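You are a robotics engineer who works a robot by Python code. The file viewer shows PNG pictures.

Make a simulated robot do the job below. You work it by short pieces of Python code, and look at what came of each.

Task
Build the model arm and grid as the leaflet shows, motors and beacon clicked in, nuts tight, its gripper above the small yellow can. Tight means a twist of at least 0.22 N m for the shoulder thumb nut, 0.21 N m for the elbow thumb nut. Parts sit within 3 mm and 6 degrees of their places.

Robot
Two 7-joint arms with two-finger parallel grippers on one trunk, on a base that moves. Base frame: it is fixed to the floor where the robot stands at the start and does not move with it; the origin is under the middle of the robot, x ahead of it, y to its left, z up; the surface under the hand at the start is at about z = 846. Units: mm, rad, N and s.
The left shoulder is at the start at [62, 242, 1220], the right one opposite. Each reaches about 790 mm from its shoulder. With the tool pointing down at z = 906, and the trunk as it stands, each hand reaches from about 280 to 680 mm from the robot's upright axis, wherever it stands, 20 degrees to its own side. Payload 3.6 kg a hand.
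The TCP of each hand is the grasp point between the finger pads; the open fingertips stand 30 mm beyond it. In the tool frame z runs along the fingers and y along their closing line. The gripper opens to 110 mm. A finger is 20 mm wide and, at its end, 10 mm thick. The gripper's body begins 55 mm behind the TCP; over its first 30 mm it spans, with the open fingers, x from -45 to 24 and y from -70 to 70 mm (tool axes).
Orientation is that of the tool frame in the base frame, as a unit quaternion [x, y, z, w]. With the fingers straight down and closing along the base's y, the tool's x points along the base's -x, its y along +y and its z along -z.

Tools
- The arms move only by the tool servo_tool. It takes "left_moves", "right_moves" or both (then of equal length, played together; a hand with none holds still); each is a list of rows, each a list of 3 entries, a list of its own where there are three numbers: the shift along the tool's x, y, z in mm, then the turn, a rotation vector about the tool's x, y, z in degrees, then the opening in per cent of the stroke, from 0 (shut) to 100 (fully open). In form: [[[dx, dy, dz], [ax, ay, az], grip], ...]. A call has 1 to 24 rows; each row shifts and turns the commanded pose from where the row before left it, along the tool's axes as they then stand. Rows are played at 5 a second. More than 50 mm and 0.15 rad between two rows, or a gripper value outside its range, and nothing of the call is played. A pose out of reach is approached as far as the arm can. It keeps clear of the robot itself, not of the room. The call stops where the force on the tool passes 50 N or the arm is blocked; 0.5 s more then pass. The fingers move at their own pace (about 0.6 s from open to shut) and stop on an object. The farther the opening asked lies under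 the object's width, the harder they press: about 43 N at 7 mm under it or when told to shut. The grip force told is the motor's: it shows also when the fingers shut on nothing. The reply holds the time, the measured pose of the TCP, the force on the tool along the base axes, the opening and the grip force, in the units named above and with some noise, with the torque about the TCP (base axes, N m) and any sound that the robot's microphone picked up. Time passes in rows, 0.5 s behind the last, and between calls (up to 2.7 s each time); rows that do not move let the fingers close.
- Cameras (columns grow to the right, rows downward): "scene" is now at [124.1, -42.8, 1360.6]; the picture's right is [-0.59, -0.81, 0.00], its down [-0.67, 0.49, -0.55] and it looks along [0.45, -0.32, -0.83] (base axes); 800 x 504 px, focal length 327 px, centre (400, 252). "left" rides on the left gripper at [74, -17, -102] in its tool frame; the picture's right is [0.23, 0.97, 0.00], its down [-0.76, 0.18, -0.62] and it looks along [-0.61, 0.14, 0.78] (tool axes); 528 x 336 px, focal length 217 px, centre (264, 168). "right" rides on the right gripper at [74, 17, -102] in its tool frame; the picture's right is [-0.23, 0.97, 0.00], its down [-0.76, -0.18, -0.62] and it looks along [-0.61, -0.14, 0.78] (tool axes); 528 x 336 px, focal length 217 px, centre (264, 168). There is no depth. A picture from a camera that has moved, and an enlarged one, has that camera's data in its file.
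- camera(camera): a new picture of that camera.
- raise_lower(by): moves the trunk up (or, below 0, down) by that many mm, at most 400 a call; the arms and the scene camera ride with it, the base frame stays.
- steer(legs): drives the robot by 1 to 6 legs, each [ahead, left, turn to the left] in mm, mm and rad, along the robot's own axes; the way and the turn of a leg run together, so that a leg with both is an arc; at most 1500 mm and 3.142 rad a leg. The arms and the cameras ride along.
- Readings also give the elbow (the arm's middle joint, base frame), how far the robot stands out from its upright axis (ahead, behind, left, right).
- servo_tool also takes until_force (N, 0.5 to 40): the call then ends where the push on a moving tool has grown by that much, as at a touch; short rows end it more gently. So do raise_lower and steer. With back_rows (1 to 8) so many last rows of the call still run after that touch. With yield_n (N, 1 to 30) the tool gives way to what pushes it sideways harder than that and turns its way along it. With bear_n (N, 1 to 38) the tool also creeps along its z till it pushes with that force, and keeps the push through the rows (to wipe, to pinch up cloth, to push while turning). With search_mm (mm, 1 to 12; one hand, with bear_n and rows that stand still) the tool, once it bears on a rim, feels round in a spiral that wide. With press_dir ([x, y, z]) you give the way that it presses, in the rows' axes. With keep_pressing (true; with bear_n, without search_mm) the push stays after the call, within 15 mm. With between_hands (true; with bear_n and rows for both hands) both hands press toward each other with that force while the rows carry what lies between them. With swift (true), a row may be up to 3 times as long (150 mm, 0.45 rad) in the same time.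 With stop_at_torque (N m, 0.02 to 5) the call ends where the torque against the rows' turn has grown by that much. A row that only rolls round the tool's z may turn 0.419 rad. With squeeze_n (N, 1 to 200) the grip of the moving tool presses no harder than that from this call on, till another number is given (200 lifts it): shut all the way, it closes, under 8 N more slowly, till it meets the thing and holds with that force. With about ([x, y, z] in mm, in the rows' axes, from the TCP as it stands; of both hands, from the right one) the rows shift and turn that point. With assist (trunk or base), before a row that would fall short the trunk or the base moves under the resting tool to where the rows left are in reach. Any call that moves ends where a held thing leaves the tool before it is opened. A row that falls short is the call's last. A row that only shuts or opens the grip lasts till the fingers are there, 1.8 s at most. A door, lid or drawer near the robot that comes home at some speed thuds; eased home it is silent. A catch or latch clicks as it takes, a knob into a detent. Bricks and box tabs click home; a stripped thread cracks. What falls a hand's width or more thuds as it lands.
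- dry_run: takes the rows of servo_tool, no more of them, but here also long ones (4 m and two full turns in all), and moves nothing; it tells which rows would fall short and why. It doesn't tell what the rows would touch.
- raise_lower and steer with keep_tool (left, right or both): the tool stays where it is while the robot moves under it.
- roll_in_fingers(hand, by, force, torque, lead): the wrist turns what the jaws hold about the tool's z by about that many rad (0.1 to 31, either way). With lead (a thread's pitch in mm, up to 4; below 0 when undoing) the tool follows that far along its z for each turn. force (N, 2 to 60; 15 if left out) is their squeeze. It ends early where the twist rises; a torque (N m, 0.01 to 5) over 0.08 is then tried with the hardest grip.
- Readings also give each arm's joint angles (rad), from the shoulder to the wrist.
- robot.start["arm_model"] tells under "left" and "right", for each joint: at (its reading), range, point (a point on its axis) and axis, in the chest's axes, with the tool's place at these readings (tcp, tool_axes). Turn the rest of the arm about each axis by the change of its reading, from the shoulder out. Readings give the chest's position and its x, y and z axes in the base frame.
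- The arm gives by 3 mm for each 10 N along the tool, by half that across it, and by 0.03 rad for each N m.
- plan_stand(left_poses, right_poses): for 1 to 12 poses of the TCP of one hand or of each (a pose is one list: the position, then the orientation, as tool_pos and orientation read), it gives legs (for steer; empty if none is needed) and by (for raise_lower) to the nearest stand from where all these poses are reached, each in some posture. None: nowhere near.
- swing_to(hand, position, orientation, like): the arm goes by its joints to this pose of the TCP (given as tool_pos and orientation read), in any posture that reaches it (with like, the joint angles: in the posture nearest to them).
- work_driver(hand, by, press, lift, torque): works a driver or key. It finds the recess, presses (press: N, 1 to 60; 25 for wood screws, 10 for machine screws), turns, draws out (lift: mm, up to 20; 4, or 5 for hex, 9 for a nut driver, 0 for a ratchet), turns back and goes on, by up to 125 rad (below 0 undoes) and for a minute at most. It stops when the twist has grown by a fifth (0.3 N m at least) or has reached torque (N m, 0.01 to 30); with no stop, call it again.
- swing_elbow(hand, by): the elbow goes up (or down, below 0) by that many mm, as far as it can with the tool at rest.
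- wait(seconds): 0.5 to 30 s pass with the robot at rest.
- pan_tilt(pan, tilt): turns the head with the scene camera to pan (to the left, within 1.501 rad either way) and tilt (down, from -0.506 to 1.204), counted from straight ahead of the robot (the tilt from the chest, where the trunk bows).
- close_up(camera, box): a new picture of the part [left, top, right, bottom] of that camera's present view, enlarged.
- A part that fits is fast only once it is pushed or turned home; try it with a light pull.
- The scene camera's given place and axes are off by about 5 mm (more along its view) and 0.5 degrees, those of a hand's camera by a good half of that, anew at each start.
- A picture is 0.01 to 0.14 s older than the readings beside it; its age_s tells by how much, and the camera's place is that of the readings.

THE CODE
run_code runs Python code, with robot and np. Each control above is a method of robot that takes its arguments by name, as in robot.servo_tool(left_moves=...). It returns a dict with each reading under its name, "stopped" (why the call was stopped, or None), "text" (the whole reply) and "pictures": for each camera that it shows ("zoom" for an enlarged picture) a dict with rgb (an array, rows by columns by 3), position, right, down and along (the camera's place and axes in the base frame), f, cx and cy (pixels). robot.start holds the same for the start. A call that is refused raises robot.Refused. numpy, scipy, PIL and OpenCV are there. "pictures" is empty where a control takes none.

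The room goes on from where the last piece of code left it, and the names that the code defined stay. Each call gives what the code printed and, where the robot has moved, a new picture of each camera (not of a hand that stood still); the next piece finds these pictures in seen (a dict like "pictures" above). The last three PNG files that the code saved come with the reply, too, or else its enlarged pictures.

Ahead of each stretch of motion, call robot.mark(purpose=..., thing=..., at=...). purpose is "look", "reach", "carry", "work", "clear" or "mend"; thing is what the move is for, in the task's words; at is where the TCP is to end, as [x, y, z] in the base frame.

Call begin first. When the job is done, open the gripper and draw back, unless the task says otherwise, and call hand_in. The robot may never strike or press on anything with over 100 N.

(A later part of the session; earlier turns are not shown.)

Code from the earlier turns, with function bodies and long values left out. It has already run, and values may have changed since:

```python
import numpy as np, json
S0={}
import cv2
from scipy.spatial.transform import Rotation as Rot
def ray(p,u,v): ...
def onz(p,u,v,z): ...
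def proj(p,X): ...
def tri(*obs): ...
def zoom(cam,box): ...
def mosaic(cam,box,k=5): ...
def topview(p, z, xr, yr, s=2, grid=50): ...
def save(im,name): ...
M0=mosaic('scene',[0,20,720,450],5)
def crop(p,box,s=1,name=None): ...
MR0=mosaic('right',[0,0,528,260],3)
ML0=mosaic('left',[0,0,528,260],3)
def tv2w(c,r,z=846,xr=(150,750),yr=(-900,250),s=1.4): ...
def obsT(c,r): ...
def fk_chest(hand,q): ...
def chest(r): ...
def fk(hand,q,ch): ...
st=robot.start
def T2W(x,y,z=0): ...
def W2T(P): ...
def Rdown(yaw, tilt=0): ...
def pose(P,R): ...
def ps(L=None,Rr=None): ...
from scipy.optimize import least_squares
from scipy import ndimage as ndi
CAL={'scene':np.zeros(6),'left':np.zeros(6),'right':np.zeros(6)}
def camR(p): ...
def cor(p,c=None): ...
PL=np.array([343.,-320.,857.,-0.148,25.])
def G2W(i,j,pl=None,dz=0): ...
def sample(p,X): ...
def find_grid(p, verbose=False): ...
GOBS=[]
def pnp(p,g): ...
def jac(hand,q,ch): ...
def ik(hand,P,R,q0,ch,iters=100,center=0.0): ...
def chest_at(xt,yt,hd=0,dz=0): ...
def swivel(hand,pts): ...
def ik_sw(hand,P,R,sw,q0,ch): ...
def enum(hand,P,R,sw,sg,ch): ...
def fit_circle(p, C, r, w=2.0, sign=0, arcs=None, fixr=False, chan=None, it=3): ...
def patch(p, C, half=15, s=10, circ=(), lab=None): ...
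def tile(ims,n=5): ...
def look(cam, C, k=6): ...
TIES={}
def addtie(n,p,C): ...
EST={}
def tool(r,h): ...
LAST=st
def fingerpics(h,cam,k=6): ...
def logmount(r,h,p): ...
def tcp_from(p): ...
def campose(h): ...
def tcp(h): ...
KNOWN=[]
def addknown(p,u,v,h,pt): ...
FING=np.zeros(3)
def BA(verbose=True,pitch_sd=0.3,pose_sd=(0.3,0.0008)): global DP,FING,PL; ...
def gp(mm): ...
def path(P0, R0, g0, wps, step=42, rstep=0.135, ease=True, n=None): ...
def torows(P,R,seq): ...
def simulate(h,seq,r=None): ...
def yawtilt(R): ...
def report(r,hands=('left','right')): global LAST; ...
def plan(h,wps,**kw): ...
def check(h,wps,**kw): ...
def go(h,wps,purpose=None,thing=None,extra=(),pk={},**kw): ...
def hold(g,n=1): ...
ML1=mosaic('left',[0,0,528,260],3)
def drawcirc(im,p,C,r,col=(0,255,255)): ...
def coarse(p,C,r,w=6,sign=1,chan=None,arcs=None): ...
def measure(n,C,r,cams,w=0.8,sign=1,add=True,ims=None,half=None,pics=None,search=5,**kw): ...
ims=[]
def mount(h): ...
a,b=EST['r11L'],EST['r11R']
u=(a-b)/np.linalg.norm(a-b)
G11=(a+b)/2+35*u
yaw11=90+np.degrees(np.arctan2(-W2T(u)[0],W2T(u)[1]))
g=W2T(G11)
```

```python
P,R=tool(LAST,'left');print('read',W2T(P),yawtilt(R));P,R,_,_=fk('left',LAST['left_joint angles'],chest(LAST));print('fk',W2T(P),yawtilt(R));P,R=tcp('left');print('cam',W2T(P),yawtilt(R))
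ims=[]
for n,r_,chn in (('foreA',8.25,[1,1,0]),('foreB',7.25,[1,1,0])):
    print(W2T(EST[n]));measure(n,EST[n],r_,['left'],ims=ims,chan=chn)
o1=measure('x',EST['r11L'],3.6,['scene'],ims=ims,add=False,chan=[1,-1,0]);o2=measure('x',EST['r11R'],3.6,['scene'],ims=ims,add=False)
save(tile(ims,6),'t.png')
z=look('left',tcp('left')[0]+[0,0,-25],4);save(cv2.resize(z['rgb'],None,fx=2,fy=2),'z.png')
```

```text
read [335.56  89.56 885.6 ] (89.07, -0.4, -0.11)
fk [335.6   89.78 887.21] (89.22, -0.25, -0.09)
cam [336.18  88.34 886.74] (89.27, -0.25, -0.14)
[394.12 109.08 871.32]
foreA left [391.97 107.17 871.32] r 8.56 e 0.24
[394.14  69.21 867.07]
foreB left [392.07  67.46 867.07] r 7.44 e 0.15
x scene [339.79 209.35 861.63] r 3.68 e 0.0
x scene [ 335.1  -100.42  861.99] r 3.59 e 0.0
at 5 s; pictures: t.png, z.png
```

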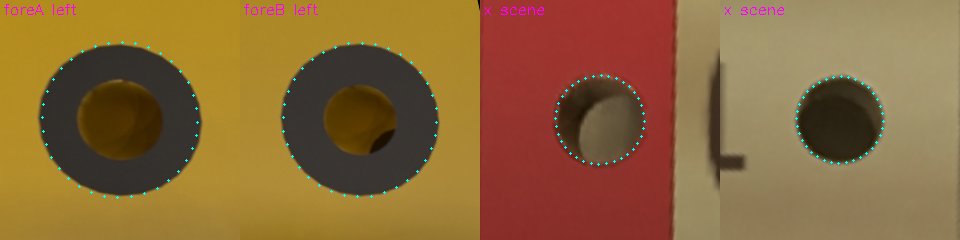

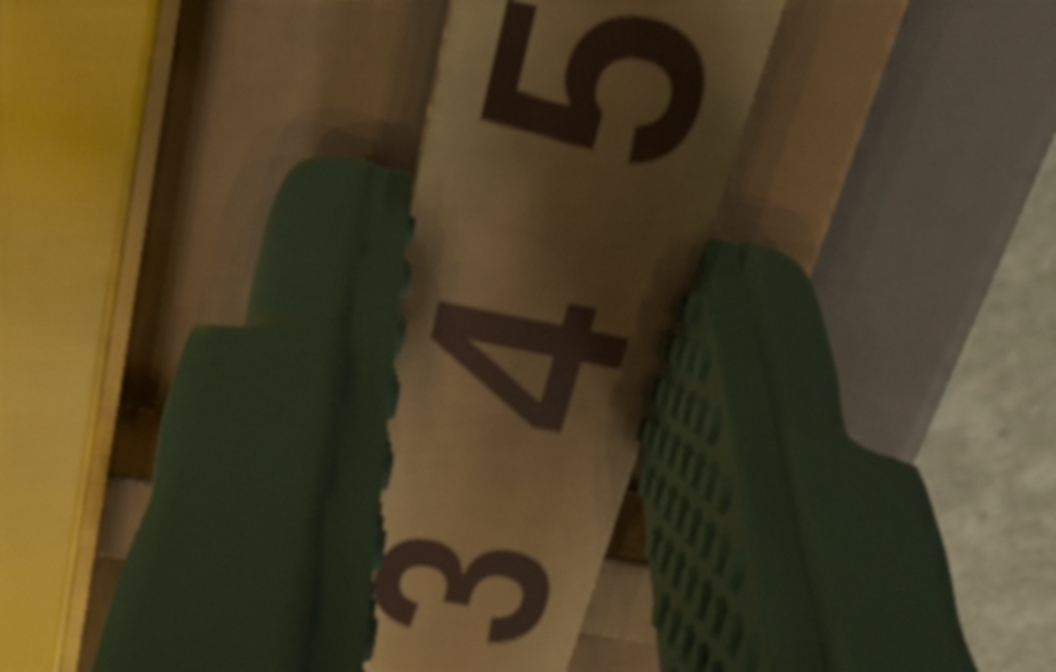

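```python
key=lambda p:(p['cam'],)+tuple(np.round(p['position'],1))+tuple(np.round(p['along'],4))
POSEFIX={};DP={};LOG=[]
def fuse(r,h,p):
    Pr,Rr=tool(r,h);Pf,Rf,_,_=fk(h,r[h+'_joint angles'],chest(r));Pc,Rc=tcp_from(p)
    Rf=Rot.from_matrix(Rf).as_matrix()
    P=(4*Pr+5*Pf+1*Pc)/10;R=Rot.from_matrix([Rr,Rf,Rc]).mean([0.15,0.4,0.45]).as_matrix()
    LOG.append((h,Pr,Pf,Pc,Rr,Rf,Rc))
    t0,R0=mount(h);POSEFIX[key(p)]=(P+R@t0,R@R0)
def basepose(p):
    return POSEFIX.get(key(p),(np.array(p['position'],float),camR(p)))
def cor(p,c=None):
    if p.get('corrected'): p=p['raw']
    c=CAL[p['cam']]+DP.get(key(p),0) if c is None else c
    O,R=basepose(p);q=dict(p);q['position']=O+R@c[:3]
    R2=R@Rot.from_rotvec(c[3:]).as_matrix()
    q['right'],q['down'],q['along']=R2.T;q['corrected']=True;q['raw']=p
    return q
def tcp_of(p,dp=None):
    O,R=basepose(p);d=DP.get(key(p),np.zeros(6)) if dp is None else dp
    O=O+R@d[:3];R=R@Rot.from_rotvec(d[3:]).as_matrix()
    t0,R0=mount(p['cam']);Rt=R@R0.T;return O-Rt@t0,Rt
def tcp(h): return tcp_of(campose(h))
fuse(st,'left',ML0);fuse(st,'right',MR0)
r2=dict(st);r2.update({'left_tool_pos':[343.4,39.2,933.8],'left_orientation':[-0.647,0.763,0.003,0.0],'left_joint angles':[1.752,0.298,-1.963,2.056,-2.107,1.44,-0.379]})
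fuse(r2,'left',ML1);fuse(LAST,'left',campose('left'))
PSD={'scene':np.r_[[1.0]*3,[0.001]*3],'left':np.r_[[0.4]*3,[0.001]*3],'right':np.r_[[0.4]*3,[0.001]*3]}
GOFF=np.zeros((12,9,2))
def GP(g,pl=None):
    i=g[:,0].astype(int);j=g[:,1].astype(int);return G2W(g[:,0]+GOFF[i,j,0],g[:,1]+GOFF[i,j,1],pl)
def BA(verbose=True):
    global PL,FING
    names=[n for n in TIES if len(TIES[n])>1]
    X0=[tri(*[(cor(p),u,v) for p,u,v in TIES[n]])[0] for n in names]
    cams=['scene','left','right']
    allp=[p for p,g in GOBS]+[p for n in names for p,u,v in TIES[n]]+[k[0] for k in KNOWN]+[k[3] for k in KNOWN]
    keys=list(dict.fromkeys(key(p) for p in allp))
    ki={k:i for i,k in enumerate(keys)};nk=len(keys)
    sd=np.r_[[4,4,7],np.radians([.5,.5,.5]),[2.5,2.5,4],np.radians([.3,.3,.3]),[2.5,2.5,4],np.radians([.3,.3,.3])]
    psd=np.concatenate([PSD[k[0]] for k in keys])
    G=[(p,g,ki[key(p)]) for p,g in GOBS];Tt=[(i,p,u,v,ki[key(p)]) for i,n in enumerate(names) for p,u,v in TIES[n]]
    Kn=[(p,u,v,ki[key(p)],ki[key(hp)],mount(hp['cam']),pt) for p,u,v,hp,pt in KNOWN]
    base={ki[key(p)]:(*basepose(p),cams.index(p['cam'])) for p in allp}
    BO=np.array([base[k][0] for k in range(nk)]);BR=np.array([base[k][1] for k in range(nk)]);BC=np.array([base[k][2] for k in range(nk)])
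    ti=np.array([t[0] for t in Tt]);tk=np.array([t[4] for t in Tt]);tn=np.array([[(u-p['cx'])/p['f'],(v-p['cy'])/p['f']] for i,p,u,v,k in Tt])
    ga=np.concatenate([g for p,g,k in G]);gk=np.concatenate([[k]*len(g) for p,g,k in G]).astype(int);gn=np.concatenate([(g[:,2:]-[p['cx'],p['cy']])/p['f'] for p,g,k in G])
    def f(x,split=False):
        cal=x[:18].reshape(3,6);pl=x[18:23];fg=x[23:26];dp=x[26:26+6*nk].reshape(-1,6);X=x[26+6*nk:].reshape(-1,3)
        cc=cal[BC]+dp;O=BO+np.einsum('kij,kj->ki',BR,cc[:,:3]);Rk=BR@Rot.from_rotvec(cc[:,3:]).as_matrix()
        def res(k,P,n):
            Y=np.einsum('ni,nij->nj',P-O[k],Rk[k]);return Y[:,:2]-n*Y[:,2:3]
        a=res(gk,GP(ga,pl),gn);b=res(tk,X[ti],tn)
        Oh=BO+np.einsum('kij,kj->ki',BR,dp[:,:3]);Rh=BR@Rot.from_rotvec(dp[:,3:]).as_matrix()
        c=res(np.array([q[3] for q in Kn]),np.array([Oh[hk]+Rh[hk]@m[1].T@(pt+np.sign(pt)*fg-m[0]) for p,u,v,k,hk,m,pt in Kn]),np.array([[(u-p['cx'])/p['f'],(v-p['cy'])/p['f']] for p,u,v,*_ in Kn]))
        if split: return a,b,c
        return np.r_[a.ravel()/0.3,b.ravel()/0.2,c.ravel()/0.3,x[:18]/sd,(pl[4]-25.4)/0.05,fg/[.5,.8,.5],dp.ravel()/psd]
    x0=np.r_[np.concatenate([CAL[c] for c in cams]),PL,FING,np.concatenate([DP.get(k,np.zeros(6)) for k in keys]),np.ravel(X0)]
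    xs=np.r_[sd,[1,1,1,.002,.05],[.5]*3,psd,np.ones(3*len(names))]
    s=least_squares(f,x0,x_scale=xs,loss='soft_l1',f_scale=2.0,max_nfev=20)
    x=s.x
    for i,c in enumerate(cams): CAL[c]=x[6*i:6*i+6].copy()
    PL=x[18:23].copy();FING=x[23:26].copy();X=x[26+6*nk:].reshape(-1,3)
    for n,P in zip(names,X): EST[n]=P.copy()
    dp=x[26:26+6*nk].reshape(-1,6);DP.update(dict(zip(keys,dp.copy())))
    if verbose:
        cov=np.sqrt(np.diag(np.linalg.pinv(s.jac.T@s.jac)))
        for i,c in enumerate(cams): print(c,CAL[c][:3],np.degrees(CAL[c][3:]),'+-',cov[6*i:6*i+3],np.degrees(cov[6*i+3:6*i+6]))
        print('PL',PL[:3],round(PL[3],4),round(PL[4],3),'+-',cov[18:23],'fing',FING)
        a,b,c=f(x,True);w=np.abs(b).max(1).argmax();print('grid rms',a.std().round(2),'tie max',np.abs(b).max().round(2),names[ti[w]],'known max',np.abs(c).max().round(2))
        if verbose>1:
            for k,d in zip(keys,dp): print('  dp',k[0],d[:3],np.degrees(d[3:]))
            for n in names: print(' ',n,W2T(EST[n]))
BA(2)
def report(r,hands=('left','right')):
    global LAST
    LAST=r
    if r['stopped']: print('STOPPED:',r['stopped'])
    known=set(st.keys())
    for k,v in r.items():
        if k not in known and 'allow a turn' not in k and (k.split('_')[0] in hands or 'mean force' not in k): print('  ',k,':',v)
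    for h in ('left','right'):
        p=campose(h)
        if key(p) not in POSEFIX: fuse(r,h,p)
    for h in hands:
        P,R=tcp(h);Pf,_,pts,_=fk(h,r[h+'_joint angles'],chest(r))
        print(h,'T',W2T(P),'read-fk',W2T(r[h+'_tool_pos']-Pf),'ytr',yawtilt(R),'F',r[h+'_force'],'M',r[h+'_wrist_torque'],'w',r[h+'_gripper_width'],r[h+'_grip_force'])
        print('   q',np.array(r[h+'_joint angles']),'elbow',W2T(r[h+'_elbow']).round(),'sw',round(swivel(h,pts)))
    print('t',r['clock'],'out',r['stands out'],'chest z',r['chest position'][2])
print(W2T(tcp('left')[0]))
```

```text
scene [ 0.55 -1.12  7.12] [-0.03  0.02 -0.46] +- [1.08 1.07 1.17] [0.07 0.08 0.08]
left [-1.56 -1.28  1.34] [-0.11  0.26  0.06] +- [0.25 0.42 0.54] [0.08 0.07 0.07]
right [-2.26  1.53 -5.66] [-0.14 -0.05  0.2 ] +- [0.27 0.4  0.56] [0.07 0.07 0.07]
PL [ 346.27 -322.46  851.73] -0.1414 25.39 +- [0.46 0.37 0.79 0.   0.03] fing [-0.13  0.7   0.03]
grid rms 0.24 tie max 0.21 r8L known max 0.22
  dp scene [ 0.03 -0.07  0.13] [-0.    0.   -0.01]
  dp right [-0.17  0.16 -0.01] [-0.01 -0.01  0.01]
  dp left [-0.23 -0.65  0.11] [ 0.02 -0.    0.04]
  dp left [0.01 0.38 0.15] [-0.02  0.01 -0.03]
  dp left [-0.23  0.23 -0.08] [-0.01 -0.01 -0.01]
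  r11L [337.1  208.82 861.14]
  r11R [ 333.9  -100.38  861.71]
  r8L [448.23 157.5  861.75]
  r8R [449.91 -75.07 861.65]
  foreP [391.44 167.01 876.69]
  upM [504.22  28.41 873.26]
  upP [504.62 -33.6  873.26]
  upC [504.89 -93.62 873.39]
  foreA [391.96 109.07 870.83]
  foreB [392.16  69.24 866.67]
[335.86  89.75 886.74]
at 5 s; pictures: none, as the robot has not moved
```

```python
def inhand(h,P):
    O,R=tcp(h);return R.T@(np.array(P)-O)
IH={'r11L':inhand('left',EST['r11L']),'r11R':inhand('left',EST['r11R'])};print(IH)
cM0,cMR0,cML0=cor(M0),cor(MR0),cor(ML0)
def oT(c,r): return (cM0,*proj(M0,tv2w(c,r)))
for n,a,b,pp in [('blue',(1408,415),(345,496),cMR0),('gold',(1424,331),(377,546),cMR0),('bw1',(1481,446),(276,489),cMR0),('w1',(1533,310),(313,574),cMR0),('cw',(1400,601),(247,357),cMR0),('motor1',(1395,688),(182,273),cMR0),('motor2',(1469,699),(112,280),cMR0),('motor3',(1543,710),(38,286),cMR0),
  ('spacer',(1192,104),(46,317),cML0),('cone',(1086,42),(172,376),cML0),('pinBL',(797,236),(414,289),cML0),('pinFR',(1224,663),(346,264),cMR0),('pinA',(746,572),(852,239),cMR0),('pinB',(783,597),(807,221),cMR0),('stud',(268,232),(902,355),cML0)]:
    X,res=tri(oT(*a),(pp,*b));EST[n]=X;print(n,W2T(X),np.round(res,1))
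g=cor(dict(S0['g']['pictures']['zoom'],cam='scene'));hh=cor(dict(S0['h']['pictures']['zoom'],cam='scene'))
for n,o1,o2 in [('grip',(g,369,61),(cMR0,180,478)),('beacon',(g,474,231),(cMR0,131,361)),('ycan',(cor(dict(S0['a']['pictures']['zoom'],cam='scene')),0,0),None)]:
    if o2: X,res=tri(o1,o2);EST[n]=X;print(n,W2T(X),np.round(res,1))
for z in (925,930): print('red can top',W2T(onz(hh,397,97,z)))
for z in (1030,1040,1050): print('post top',W2T(onz(hh,290,27,z)))
print('w2',W2T(onz(hh,405,222,846)))
sp=cor(dict(robot.camera(camera='scene')['pictures']['scene'],cam='scene'))
for n,uv in (('right foot',(522,315)),('left foot',(315,437)),('baseboard',(560,328))): print(n,W2T(onz(sp,*uv,0)))
for uv in [(425,0),(462,112)]: print('baseboard floor',W2T(onz(cMR0,*uv,0)))
for uv in [(690,188),(472,104),(168,454)]: print('table corner',W2T(onz(sp,*uv,843)))
```

```text
{'r11L': array([-119.2 ,    0.44,   25.06]), 'r11R': array([190.02,  -0.59,  25.89])}
blue [ 555.85 -666.91  854.41] [0.8 0.8]
gold [ 611.82 -664.26  857.73] [0.9 0.9]
bw1 [ 545.05 -724.61  851.76] [0.5 0.5]
w1 [ 652.94 -756.84  843.86] [0.3 0.3]
cw [ 413.87 -650.46  878.43] [0. 0.]
motor1 [ 354.7  -654.32  880.46] [0.9 0.9]
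motor2 [ 353.86 -698.66  884.04] [0.4 0.4]
motor3 [ 353.66 -747.35  884.86] [0.8 0.8]
spacer [ 714.28 -459.81  880.58] [0.1 0.1]
cone [ 717.55 -368.93  900.57] [0.1 0.1]
pinBL [ 605.55 -222.87  861.67] [0.3 0.3]
pinFR [ 363.53 -562.14  859.09] [0.5 0.5]
pinA [ 374.46 -225.07  859.69] [0.1 0.1]
pinB [ 361.52 -253.48  858.72] [0.2 0.2]
stud [495.4  111.82 927.37] [1.2 1.2]
grip [ 475.03 -700.31  933.08] [0.2 0.2]
beacon [ 405.93 -719.75  890.  ] [0.6 0.6]
red can top [ 696.7  -693.29  925.  ]
red can top [ 690.15 -685.54  930.  ]
post top [ 607.66 -527.49 1030.  ]
post top [ 593.07 -512.09 1040.  ]
post top [ 578.48 -496.7  1050.  ]
w2 [ 715.03 -748.75  846.  ]
right foot [ 388.53 -770.28    0.  ]
left foot [354.82 197.3    0.  ]
baseboard [ 266.35 -878.67    0.  ]
baseboard floor [ 214.04 -829.32    0.  ]
baseboard floor [ 367.   -831.71    0.  ]
table corner [ 297.61 -821.53  843.  ]
table corner [ 771.82 -573.79  843.  ]
table corner [286.87 238.34 843.  ]
at 5 s; pictures: none, as the robot has not moved
```

```python
def simseq(h,q,ch,poses,verbose=True):
    P,R,_,_=fk(h,q,ch);worst=0
    for n,(x,y,z,yaw,tl) in poses:
        seq=path(P,R,0,[(T2W(x,y,z),Rdown(yaw,tl))]);me=0;my=1e9
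        for Q,S,g_ in seq:
            q,e,pts=ik(h,Q,S,q,ch,iters=30);me=max(me,e);my=min(my,W2T(pts[3])[1])
        P,R=seq[-1][:2];worst=min(worst,my)
        if verbose: print(f'  {n:8s}',q,'err',round(me,1),'elbow',W2T(pts[3]).round(),'miny',round(my),'sw',round(swivel(h,pts)))
    return q,worst
SEQ=[('redcan',(690,-686,930,-20,15)),('up',(670,-676,990,-20,15)),('via',(450,-620,990,-20,15)),('ring',(412,-440,940,-20,15)),('up',(440,-470,1020,-20,15)),('via',(520,-680,1020,-30,0)),('bw1',(545,-725,874,-30,0)),('up',(560,-680,1080,-30,0)),('post',(590,-508,1090,-30,0)),
('cone',(717,-369,915,0,35)),('post',(590,-508,1120,-20,35)),('w1h',(640,-720,1050,-30,0)),('w1',(650,-753,874,-30,0)),('post',(590,-508,1090,-30,0)),('cwh',(440,-640,1020,-50,0)),('cw',(414,-650,895,-50,0)),('cwh',(450,-640,1020,-50,0)),('cwp',(595,-568,1080,-30,0)),
('m1h',(380,-650,1000,-80,0)),('m1',(354,-654,900,-90,0)),('m1h',(400,-630,1000,-80,0)),('m1p',(585,-446,1090,-60,0)),('stud',(578,-362,1100,-20,0)),('griph',(475,-700,1050,-90,0)),('grip',(475,-700,950,-90,0)),('slot',(438,-316,1170,-108,0)),('m3h',(380,-730,1000,-90,0)),('m3',(354,-747,900,-90,0)),('slot',(438,-316,1130,-108,0))]
ch=chest_at(105,-250)
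b=enum('right',T2W(660,-660,1040),Rdown(-20,15),125,-1,ch);print(b[1],b[2],W2T(b[3][3]))
simseq('right',b[1],ch,SEQ);
```

```text
[ 1.06  0.87 -0.58  1.56  1.77 -2.27  1.5 ] 9.294665001154022e-08 [ 357.31 -719.5  1113.09]
  redcan   [ 0.9   0.74 -0.51  1.28  1.38 -1.9   1.1 ] err 0.0 elbow [ 359. -691. 1068.] miny -715 sw 129
  up       [ 0.94  0.81 -0.49  1.46  1.58 -2.13  1.31] err 0.0 elbow [ 352. -708. 1085.] miny -708 sw 128
  via      [ 0.13  1.58 -0.21  2.44  1.65 -1.62  1.75] err 0.1 elbow [ 199. -804. 1216.] miny -804 sw 85
  ring     [ 1.16  0.84 -1.49  2.48  1.67 -2.2   2.7 ] err 34.6 elbow [ 371. -704. 1106.] miny -793 sw 102
  up       [ 0.99  0.83 -0.88  2.48  2.42 -2.85  2.98] err 33.4 elbow [ 356. -707. 1088.] miny -709 sw 117
  via      [ 0.58  1.02 -0.14  1.9   2.48 -2.86  2.22] err 17.3 elbow [ 271. -756. 1084.] miny -756 sw 125
  bw1      [ 0.47  0.39  0.36  1.56  1.42 -2.74  1.34] err 0.1 elbow [ 295. -619.  962.] miny -748 sw 167
  up       [ 1.05  1.1  -0.55  1.72  2.55 -2.77  2.16] err 0.0 elbow [ 311. -762. 1147.] miny -762 sw 119
  post     [ 1.37  0.78 -0.93  1.78  2.56 -2.7   2.56] err 0.0 elbow [ 403. -694. 1161.] miny -757 sw 116
  cone     [ 0.77  0.16 -0.62  1.5   0.69 -1.74  1.13] err 0.1 elbow [ 378. -524.  987.] miny -681 sw 152
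  post     [ 0.69 -0.05 -0.03  2.2   0.98 -2.85  1.43] err 75.2 elbow [ 363. -476.  973.] miny -532 sw -179
  w1h      [ 1.34 -0.    0.9   1.24  0.21 -2.73  0.73] err 85.0 elbow [ 470. -514. 1129.] miny -514 sw -132
  w1       [ 1.01  0.23  0.68  0.88  0.34 -2.13  0.58] err 0.0 elbow [ 418. -581. 1049.] miny -581 sw -157
  post     [ 1.39 -0.38  0.9   1.37  0.07 -2.8   0.95] err 101.2 elbow [ 461. -398. 1148.] miny -561 sw -125
  cwh      [ 1.2  -0.38  1.13  2.22 -0.1  -2.8   0.42] err 101.2 elbow [ 441. -401. 1090.] miny -401 sw -119
  cw       [ 0.66 -0.39  1.04  2.22  0.48 -2.8   0.76] err 25.4 elbow [ 337. -395.  972.] miny -402 sw -138
  cwh      [ 1.19 -0.39  1.1   2.19 -0.08 -2.8   0.48] err 18.7 elbow [ 438. -396. 1088.] miny -396 sw -120
  cwp      [ 1.37 -0.39  0.96  1.57 -0.01 -2.8   0.75] err 46.1 elbow [ 458. -394. 1143.] miny -395 sw -122
  m1h      [ 1.12 -0.39  1.19  2.42 -0.06 -2.8   0.77] err 51.5 elbow [ 427. -397. 1067.] miny -397 sw -120
  m1       [ 0.72 -0.39  1.25  2.36  0.45 -2.8   1.19] err 11.3 elbow [ 346. -397.  978.] miny -397 sw -134
  m1h      [ 1.14 -0.39  1.19  2.36 -0.07 -2.8   0.83] err 31.2 elbow [ 431. -397. 1074.] miny -397 sw -119
  m1p      [ 1.59 -0.39  1.25  1.67 -0.23 -2.8   0.83] err 256.2 elbow [ 469. -397. 1201.] miny -397 sw -105
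  stud     [ 1.75 -0.39  1.39  0.97 -0.23 -2.8   0.83] err 270.5 elbow [ 469. -398. 1243.] miny -398 sw -99
  griph    [ 1.31 -0.26  1.12  2.02 -0.18 -2.74  1.13] err 262.4 elbow [ 462. -438. 1118.] miny -438 sw -118
  grip     [ 1.06 -0.28  1.18  1.98 -0.04 -2.54  1.11] err 0.0 elbow [ 425. -430. 1047.] miny -436 sw -124
  slot     [ 2.06 -0.34  1.55  2.34 -0.98 -2.56  0.96] err 444.5 elbow [ 453. -414. 1331.] miny -414 sw -76
  m3h      [ 1.26 -0.17  1.35  2.22 -0.31 -2.51  0.61] err 422.4 elbow [ 457. -468. 1095.] miny -468 sw -115
  m3       [ 1.03 -0.16  1.54  2.14 -0.11 -2.33  0.54] err 0.0 elbow [ 419. -471. 1030.] miny -471 sw -121
  slot     [ 1.31 -0.33  1.6   2.36 -0.31 -2.63  0.55] err 511.9 elbow [ 454. -419. 1107.] miny -453 sw -105
at 5 s; pictures: none, as the robot has not moved
```

```python
SEQ=[('redcan',(690,-686,930,-20,0)),('up',(665,-672,990,-20,0)),('via',(480,-630,990,-20,0)),('ring',(412,-440,940,-20,0)),('up',(440,-470,1020,-20,0)),('via',(520,-680,1020,-30,0)),('bw1',(545,-725,874,-30,0)),('up',(560,-680,1080,-30,0)),('post',(590,-508,1090,-30,0)),
('cone',(717,-369,915,0,35)),('post',(590,-508,1120,-20,35)),('w1h',(640,-720,1050,-30,0)),('w1',(650,-753,874,-30,0)),('post',(590,-508,1090,-30,0)),('cwh',(440,-640,1020,-50,0)),('cw',(414,-650,895,-50,0)),('cwh',(450,-640,1020,-50,0)),('cwp',(595,-568,1080,-30,0)),
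('m1h',(380,-650,1000,-80,0)),('m1',(354,-654,900,-90,0)),('m1h',(400,-630,1000,-80,0)),('m1p',(585,-446,1090,-60,0)),('stud',(578,-362,1100,-20,0)),('griph',(475,-700,1050,-90,0)),('grip',(475,-700,950,-90,0)),('slot',(438,-316,1170,-108,0)),('m3h',(380,-730,1000,-90,0)),('m3',(354,-747,900,-90,0)),('slot',(438,-316,1130,-108,0))]
ch=chest_at(120,-215)
print('from the present posture');simseq('right',np.array(LAST['right_joint angles']),ch,[('ready',(520,-520,1150,0,0))]+SEQ)
for sg in (-1,1):
    b=enum('right',T2W(560,-520,1130),Rdown(-20,0),60,sg,ch);print(sg,b[1],b[2],W2T(b[3][3]))
    simseq('right',b[1],ch,SEQ)
```

```text
miny -706 sw 32
  post     [-0.5   2.56  0.36  1.83  2.62 -1.16  1.38] err 39.0 elbow [ 363. -618. 1421.] miny -687 sw 39
  cwh      [-0.01  2.26 -0.38  2.24  2.17 -0.92  1.55] err 0.0 elbow [ 237. -703. 1406.] miny -703 sw 42
  cw       [-0.39  2.04 -0.34  2.19  1.6  -0.72  1.8 ] err 0.0 elbow [ 275. -739. 1323.] miny -739 sw 39
  cwh      [-0.06  2.28 -0.34  2.21  2.2  -0.9   1.52] err 0.0 elbow [ 248. -699. 1409.] miny -732 sw 40
  cwp      [-0.5   2.45  0.3   1.76  2.58 -1.21  1.27] err 0.0 elbow [ 351. -650. 1403.] miny -696 sw 42
  m1h      [ 0.04  2.39 -0.66  2.39  2.03 -0.62  1.94] err 0.0 elbow [ 227. -682. 1433.] miny -684 sw 29
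  m1       [-0.31  2.18 -0.64  2.33  1.26 -0.46  2.66] err 0.0 elbow [ 276. -722. 1360.] miny -722 sw 23
  m1h      [-0.16  2.54 -0.53  2.38  2.16 -0.45  1.85] err 0.1 elbow [ 277. -646. 1452.] miny -703 sw 20
  m1p      [-0.62  2.56  0.62  1.87  2.53 -1.26  2.19] err 0.0 elbow [ 385. -614. 1404.] miny -640 sw 47
  stud     [-0.93  2.56  1.13  1.84  2.43 -1.59  1.94] err 0.0 elbow [ 431. -605. 1347.] miny -613 sw 66
  griph    [-0.48  1.47  0.73  1.98  2.28 -2.13  2.65] err 0.0 elbow [ 197. -769. 1198.] miny -769 sw 98
  grip     [-0.54  1.49  0.45  1.95  1.94 -1.67  2.42] err 0.1 elbow [ 199. -769. 1194.] miny -769 sw 85
  slot     [-0.16  2.52  0.61  2.34  2.77 -1.05  2.96] err 134.5 elbow [ 282. -625. 1466.] miny -769 sw 43
  m3h      [ 0.71  2.06 -1.04  2.15  2.07 -1.22  2.08] err 113.8 elbow [ 128. -743. 1332.] miny -743 sw 59
  m3       [ 0.69  1.93 -1.33  2.06  1.76 -0.93  2.02] err 0.0 elbow [ 148. -759. 1292.] miny -759 sw 50
  slot     [-0.23  2.49  0.59  2.36  2.73 -1.03  2.96] err 143.1 elbow [ 297. -633. 1454.] miny -765 sw 46
-1 [ 2.65  0.86 -2.51  1.92  2.54 -1.54  1.5 ] 1.66359972602555e-08 [ 328.55 -681.29 1384.84]
  redcan   [ 1.83  0.77 -2.35  0.93  2.47 -1.32  0.71] err 0.1 elbow [ 425. -659. 1233.] miny -692 sw 52
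  up       [ 2.07  0.87 -2.42  1.21  2.42 -1.39  0.88] err 0.0 elbow [ 393. -683. 1280.] miny -683 sw 56
  via      [ 2.51  1.5  -2.56  2.12  2.03 -1.67  1.46] err 0.1 elbow [ 230. -767. 1231.] miny -767 sw 82
  ring     [ 2.1   0.88 -2.45  2.51  1.6  -1.22  2.28] err 0.1 elbow [ 391. -684. 1284.] miny -765 sw 62
  up       [ 2.43  1.02 -2.46  2.47  2.03 -1.37  2.  ] err 0.0 elbow [ 332. -713. 1324.] miny -713 sw 66
  via      [ 2.54  1.42 -2.54  1.88  2.16 -1.7   1.44] err 0.1 elbow [ 246. -762. 1252.] miny -763 sw 80
  bw1      [ 2.01  1.21 -2.54  1.52  2.04 -1.07  1.01] err 0.0 elbow [ 313. -742. 1236.] miny -762 sw 55
  up       [ 2.59  1.23 -2.53  1.71  2.36 -1.74  1.38] err 0.0 elbow [ 279. -745. 1299.] miny -750 sw 75
  post     [ 2.45  0.82 -2.41  1.83  2.43 -1.48  1.68] err 0.0 elbow [ 365. -672. 1360.] miny -740 sw 60
  cone     [ 1.86  0.4  -2.33  1.62  1.14 -0.89  1.92] err 0.1 elbow [ 481. -557. 1250.] miny -666 sw 54
  post     [ 2.63  0.9  -2.48  2.27  1.67 -1.36  2.04] err 0.0 elbow [ 326. -690. 1374.] miny -690 sw 61
  w1h      [ 2.27  0.97 -2.5   1.22  2.48 -1.55  1.01] err 0.1 elbow [ 358. -704. 1304.] miny -721 sw 60
  w1       [ 1.7   0.86 -2.37  0.83  2.5  -1.2   0.65] err 0.1 elbow [ 406. -679. 1201.] miny -704 sw 47
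  post     [ 2.51  0.76 -2.52  1.83  2.47 -1.39  1.6 ] err 0.1 elbow [ 364. -660. 1378.] miny -697 sw 55
  cwh      [ 2.69  1.76 -2.51  2.24  2.21 -2.13  2.16] err 0.1 elbow [ 182. -766. 1171.] miny -768 sw 100
  cw       [ 2.25  1.75 -2.57  2.19  1.67 -1.51  1.85] err 0.1 elbow [ 166. -767. 1179.] miny -767 sw 81
  cwh      [ 2.35  1.67 -2.23  2.21  2.16 -1.96  2.08] err 0.0 elbow [ 191. -769. 1202.] miny -769 sw 93
  cwp      [ 2.25  1.04 -2.16  1.76  2.35 -1.72  1.68] err 0.0 elbow [ 346. -713. 1302.] miny -769 sw 75
  m1h      [ 2.39  2.   -2.21  2.39  2.18 -2.22  2.65] err 0.1 elbow [ 114. -750. 1136.] miny -769 sw 104
  m1       [ 2.47  2.26 -2.53  2.33  1.73 -2.08  2.55] err 0.0 elbow [  70. -708. 1072.] miny -744 sw 108
  m1h      [ 2.48  1.9  -2.35  2.38  2.15 -2.15  2.71] err 0.0 elbow [ 144. -759. 1148.] miny -759 sw 102
  m1p      [ 2.36  0.72 -2.27  1.87  2.42 -1.48  2.38] err 0.0 elbow [ 392. -647. 1359.] miny -768 sw 61
  stud     [ 2.24  0.57 -2.05  1.84  2.44 -1.56  1.92] err 0.1 elbow [ 429. -602. 1353.] miny -643 sw 64
  griph    [ 2.75  1.68 -2.49  1.98  2.29 -2.16  2.67] err 0.0 elbow [ 198. -769. 1194.] miny -769 sw 99
  grip     [ 2.44  1.63 -2.55  1.95  1.94 -1.64  2.41] err 0.1 elbow [ 200. -769. 1200.] miny -769 sw 84
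  slot     [ 2.85  0.26 -2.54  2.21  2.86 -0.88  2.87] err 116.6 elbow [ 329. -522. 1491.] miny -769 sw 26
  m3h      [-1.07  1.14  1.21  2.15  2.11 -2.03  2.42] err 93.5 elbow [  92. -752. 1171.] miny -769 sw 97
  m3       [-0.96  1.02  0.86  2.06  1.75 -1.74  2.16] err 0.0 elbow [  68. -734. 1135.] miny -748 sw 93
  slot     [ 1.03  1.46 -1.09  2.46  2.01 -1.26  2.92] err 348.1 elbow [ 241. -764. 1194.] miny -769 sw 89
1 [ 2.65  0.86 -2.51  1.92 -1.51  1.54 -2.55] 6.362695305879339e-09 [ 328.64 -681.24 1384.82]
  redcan   [ 1.81  0.86 -2.2   1.08 -1.62  1.32 -3.  ] err 26.8 elbow [ 408. -677. 1230.] miny -689 sw 60
  up       [ 1.98  0.95 -2.2   1.25 -1.71  1.48 -3.  ] err 17.2 elbow [ 384. -696. 1260.] miny -696 sw 66
  via      [ 2.31  1.51 -2.35  2.12 -2.14  1.7  -2.71] err 0.1 elbow [ 229. -767. 1226.] miny -767 sw 83
  ring     [ 1.94  0.97 -2.27  2.51 -2.28  1.38 -1.63] err 0.1 elbow [ 379. -701. 1250.] miny -766 sw 70
  up       [ 2.23  1.12 -2.22  2.47 -1.99  1.55 -1.98] err 0.0 elbow [ 330. -726. 1287.] miny -726 sw 74
  via      [ 2.41  1.44 -2.39  1.88 -2.05  1.74 -2.76] err 0.1 elbow [ 245. -763. 1244.] miny -763 sw 82
  bw1      [ 1.93  1.24 -2.43  1.52 -1.74  1.12 -2.71] err 0.0 elbow [ 307. -745. 1227.] miny -763 sw 59
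  up       [ 2.5   1.26 -2.41  1.71 -1.92  1.8  -2.84] err 0.0 elbow [ 279. -748. 1287.] miny -753 sw 79
  post     [ 2.3   0.91 -2.19  1.83 -1.74  1.64 -2.33] err 0.0 elbow [ 368. -688. 1327.] miny -744 sw 70
  cone     [ 1.78  0.45 -2.2   1.62 -2.53  0.98 -1.8 ] err 0.0 elbow [ 477. -572. 1230.] miny -681 sw 61
  post     [ 2.5   0.98 -2.31  2.27 -2.33  1.5  -1.96] err 0.0 elbow [ 331. -704. 1346.] miny -704 sw 68
  w1h      [ 2.25  1.02 -2.42  1.29 -1.66  1.56 -2.95] err 16.9 elbow [ 350. -712. 1298.] miny -728 sw 64
  w1       [ 1.6   0.98 -2.03  1.01 -1.69  1.26 -2.95] err 27.2 elbow [ 379. -702. 1189.] miny -716 sw 63
  post     [ 2.15  0.96 -1.98  1.83 -1.88  1.78 -2.36] err 13.8 elbow [ 371. -696. 1299.] miny -719 sw 78
  cwh      [ 2.25  1.7  -2.12  2.24 -2.27  1.97 -2.35] err 0.0 elbow [ 181. -769. 1199.] miny -770 sw 93
  cw       [ 2.12  1.72 -2.46  2.19 -2.32  1.47 -2.14] err 0.0 elbow [ 171. -768. 1188.] miny -769 sw 79
  cwh      [ 2.25  1.66 -2.14  2.21 -2.25  1.94 -2.34] err 0.0 elbow [ 191. -770. 1205.] miny -770 sw 92
  cwp      [ 2.2   1.05 -2.09  1.76 -1.88  1.76 -2.53] err 0.0 elbow [ 347. -715. 1294.] miny -769 sw 77
  m1h      [ 2.24  1.96 -2.11  2.39 -2.44  2.1  -1.99] err 0.1 elbow [ 112. -755. 1157.] miny -769 sw 100
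  m1       [ 2.25  2.1  -2.46  2.33 -2.6   1.81 -1.76] err 0.0 elbow [  79. -735. 1125.] miny -751 sw 95
  m1h      [ 2.33  1.86 -2.23  2.38 -2.4   2.05 -1.86] err 0.0 elbow [ 144. -762. 1166.] miny -762 sw 98
  m1p      [ 2.28  0.77 -2.16  1.87 -1.67  1.57 -1.63] err 0.1 elbow [ 395. -656. 1341.] miny -768 sw 66
  stud     [ 2.25  0.56 -2.06  1.84 -1.61  1.55 -2.14] err 0.1 elbow [ 428. -601. 1355.] miny -651 sw 63
  griph    [ 2.73  1.68 -2.47  1.98 -2.35  2.15 -1.97] err 0.1 elbow [ 198. -769. 1195.] miny -769 sw 99
  grip     [ 2.45  1.63 -2.56  1.95 -2.19  1.64 -1.72] err 0.0 elbow [ 201. -769. 1200.] miny -769 sw 84
  slot     [ 2.45  0.56 -1.84  2.21 -1.43  1.61 -0.24] err 0.1 elbow [ 393. -598. 1407.] miny -769 sw 62
  m3h      [ 2.33  2.05 -2.08  2.15 -2.57  2.23 -2.22] err 3.5 elbow [  96. -745. 1135.] miny -768 sw 106
  m3       [ 2.38  2.22 -2.34  2.06 -2.64  1.95 -2.21] err 0.0 elbow [  66. -718. 1095.] miny -740 sw 104
  slot     [ 1.79  0.56 -1.29  2.27 -2.06  2.2  -0.28] err 27.7 elbow [ 463. -597. 1256.] miny -769 sw 95
at 5 s; pictures: none, as the robot has not moved
```

```python
P,R=tcp('right')
Rd=Rot.from_euler('z',np.radians(-20)).as_matrix()@np.diag([-1.,1,-1])
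for x in (560,590,610,640,670,700,740,800):
    Q=np.array([x,-242-300*0,874.])
    print(x,robot.dry_run(right_moves=torows(P,R,[(Q,Rd,100)]))['text'].replace('\n',' | '))
for x in (640,700,760,820):
    r=robot.plan_stand(right_poses=[pose([x,-242,874],Rd)]);print(x,r['legs'],r['by'])
```

```text
560 right hand would fall short: row 1 (row 1: joint 1, 2 at its end (1 is at the shoulder); short by 66.0 mm and 0.052 rad; another posture of the arm reaches the last pose; with assist the robot looks for a place from which the rows are in reach)
590 right hand would fall short: row 1 (row 1: joint 1, 2 at its end (1 is at the shoulder); short by 89.0 mm and 0.07 rad; another posture of the arm reaches the last pose; with assist the robot looks for a place from which the rows are in reach)
610 right hand would fall short: row 1 (row 1: joint 1, 2 at its end (1 is at the shoulder); short by 103.0 mm and 0.07 rad; another posture of the arm reaches the last pose; with assist the robot looks for a place from which the rows are in reach)
640 right hand would fall short: row 1 (row 1: joint 1, 2 at its end (1 is at the shoulder); short by 126.0 mm and 0.087 rad; another posture of the arm reaches the last pose; with assist the robot looks for a place from which the rows are in reach)
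670 right hand would fall short: row 1 (row 1: joint 1, 2 at its end (1 is at the shoulder); short by 150.0 mm and 0.087 rad; the last pose is in reach with the trunk moved by -150.0 mm; with assist the robot looks for a place from which the rows are in reach)
700 right hand would fall short: row 1 (row 1: joint 1, 2 at its end (1 is at the shoulder); short by 176.0 mm and 0.105 rad; the last pose is in reach with the trunk moved by -250.0 mm; with assist the robot looks for a place from which the rows are in reach)
740 right hand would fall short: row 1 (row 1: joint 1, 2 at its end (1 is at the shoulder); short by 210.0 mm and 0.14 rad; the last pose is in reach with the trunk moved by -200.0 mm; with assist the robot looks for a place from which the rows are in reach)
800 right hand would fall short: row 1 (row 1: joint 1, 2 at its end (1 is at the shoulder); short by 262.0 mm and 0.157 rad; no clear posture reaches the last pose from here; it does with the base 100.0 mm ahead and 0.0 to the left and the trunk moved by -300.0; with assist the robot looks for a place from which the rows are in reach)
640 [[75.0, 0.0, 0.0]] -100.0
700 [[75.0, 0.0, 0.0], [0.0, 0.0, 0.262]] -100.0
760 [[150.0, -75.0, 0.0], [0.0, 0.0, 0.524]] 0.0
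820 [[150.0, -75.0, 0.0], [0.0, 0.0, 1.047]] 0.0
at 5 s; pictures: scene
```

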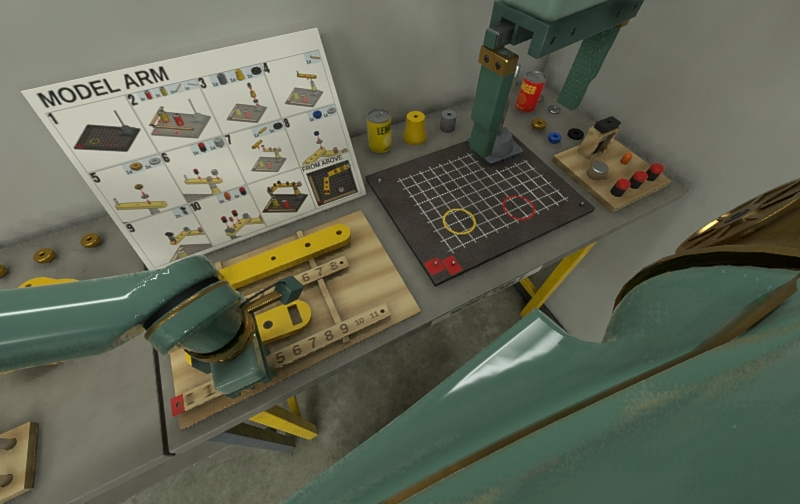

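```python
P,R=tcp('left')
r=go('left',[(P+[0,0,75],None)],'carry','long ruler of the grid',pk=dict(step=30))
chB=chest_at(100,-275)
for sw in (70,85):
    b=enum('right',T2W(615,-570,1135),Rdown(-20,0),sw,-1,chB);print(sw,b[1],round(b[2],1),W2T(b[3][3]).round())
qR=enum('right',T2W(615,-570,1135),Rdown(-20,0),75,-1,chB)[1]
q0=np.array(LAST['right_joint angles'])
for t in np.linspace(0,1,9):
    p,Rr,pts,_=fk('right',q0+(qR-q0)*t,chest(LAST));print(W2T(p).round(),W2T(pts[3]).round(),Rr[:,2])
```

```text
left T [336.71  88.57 963.14] read-fk [ 0.59 -0.48 -1.54] ytr (89.11, -0.28, -0.14) F [0.3, 0.6, -0.3] M [0.01, 0.0, 0.01] w 22.8 42.8
   q [ 1.81  0.32 -1.92  2.08 -2.05  1.47 -0.41] elbow [ 316.  364. 1248.] sw 75
t 6.6 out [432.0, 270.0, 378.0, 518.0] chest z 1221.9
   off aim [ 0.85 -1.18  1.4 ] [-0.02 -0.01 -0.1 ]
70 [ 2.29  0.8  -2.12  1.58  2.53 -1.78  1.55] 0.0 [ 369. -722. 1340.]
85 [ 2.04  0.86 -1.75  1.58  2.48 -2.04  1.74] 0.0 [ 379. -734. 1292.]
[ 320. -258. 1193.] [ 101. -432. 1459.] [-0.  0. -1.]
[ 344. -300. 1201.] [  77. -485. 1401.] [ 0.12  0.19 -0.97]
[ 366. -328. 1188.] [  79. -521. 1335.] [ 0.19  0.36 -0.92]
[ 394. -333. 1162.] [ 107. -538. 1275.] [ 0.2   0.49 -0.85]
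[ 426. -313. 1134.] [ 155. -537. 1233.] [ 0.14  0.57 -0.81]
[ 459. -277. 1114.] [ 214. -521. 1217.] [ 0.06  0.57 -0.82]
[ 488. -240. 1104.] [ 270. -491. 1230.] [-0.02  0.48 -0.88]
[ 518. -217. 1109.] [ 313. -452. 1268.] [-0.05  0.28 -0.96]
[ 550. -216. 1135.] [ 333. -408. 1324.] [-0. -0. -1.]
at 7 s; pictures: scene, left
```

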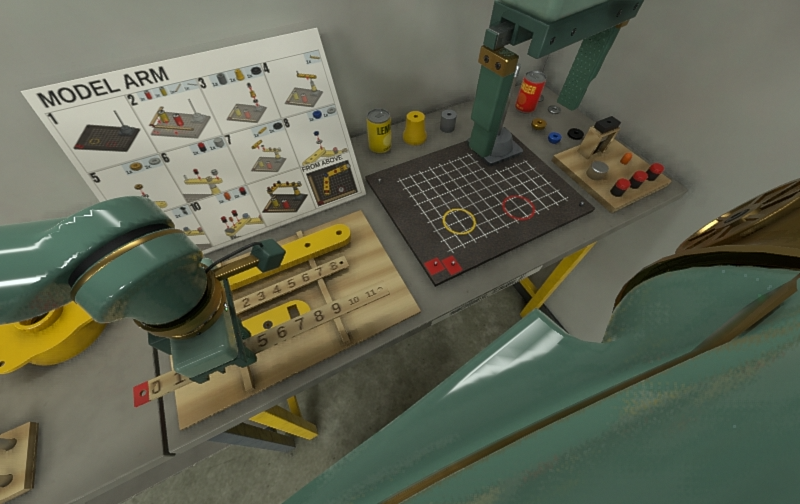

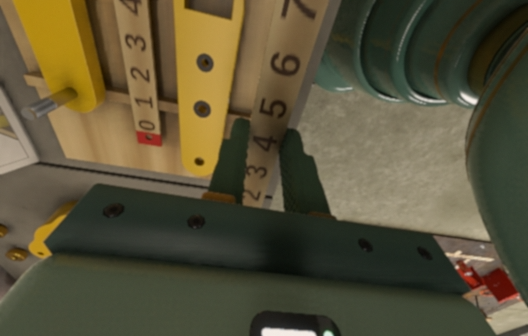

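```python
qR=enum('right',T2W(615,-545,1140),Rdown(-20,0),70,-1,chB)[1]
p,Rr,pts,_=fk('right',qR,chest(LAST));Rr=Rot.from_matrix(Rr).as_matrix()
robot.mark(purpose='reach',thing='red can',at=[float(v) for v in p])
ps_=pose(p,Rr)
r=robot.swing_to(hand='right',position=ps_[:3],orientation=ps_[3:],like=[float(v) for v in qR]);report(r,('right',));print(qR)
```

```text
right T [ 545.78 -191.12 1140.53] read-fk [ 1.42 -0.19  0.53] ytr (-11.45, -0.2, 0.24) F [-0.2, 0.5, -1.1] M [0.0, 0.0, 0.03] w 110.1 0.1
   q [ 2.25  0.76 -2.05  1.58  2.54 -1.82  1.63] elbow [ 337. -393. 1337.] sw 71
t 10.8 out [566.0, 270.0, 378.0, 515.0] chest z 1221.0
[ 2.27  0.75 -2.08  1.58  2.54 -1.79  1.61]
at 11 s; pictures: scene, right
```

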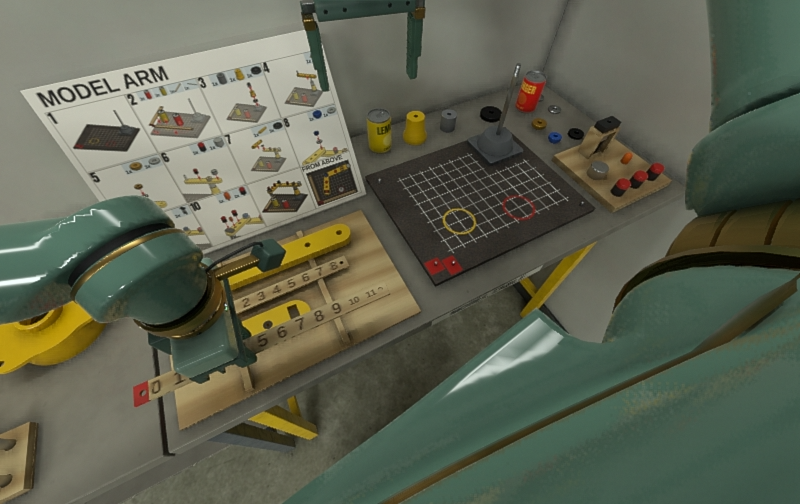

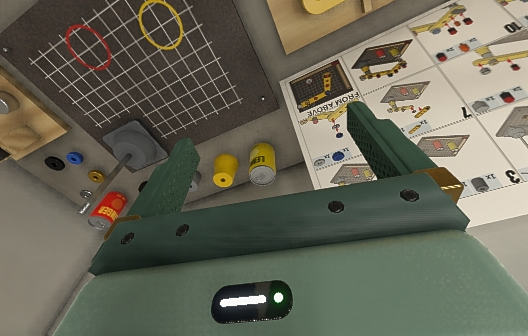

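```python
def shot(cam,box=None,k=None):
    box=box or ([0,0,800,504] if cam=='scene' else [0,0,528,250]);k=k or (5 if cam=='scene' else 4)
    m=mosaic(cam,box,k);m['cam']=cam;return m
def localize(m,add=True,verbose=True):
    g=find_grid(cor(m))
    if len(g)<8: print(m['cam'],'grid points',len(g));return None
    k=key(m);sd=PSD[m['cam']]*(1 if m['cam']!='scene' else 1.5)
    def f(d):
        p=cor(m,CAL[m['cam']]+d);X=GP(g);w=(X-p['position'])@p['along']
        return np.r_[((proj(p,X)-g[:,2:])*w[:,None]/p['f']).ravel()/0.3,d/sd]
    s=least_squares(f,np.zeros(6),x_scale=sd,loss='soft_l1',f_scale=2);DP[k]=s.x
    if add: GOBS.append((m,g))
    if verbose: print(m['cam'],len(g),'pts; dp',s.x[:3],np.degrees(s.x[3:]),'rms',(s.fun[:-6].std()*0.3).round(2))
    return g
M1=shot('scene',[340,40,700,300]);MR1=shot('right',[0,0,330,250],5)
localize(M1);localize(MR1)
save(M1,'M1.png');save(MR1,'MR1.png')
```

```text
scene 85 pts; dp [ 0.2  -0.01  0.15] [ 0.   -0.02  0.  ] rms 0.22
right 77 pts; dp [-0.41 -0.1   0.27] [ 0.   -0.05 -0.02] rms 0.26
at 11 s; pictures: M1.png, MR1.png
```

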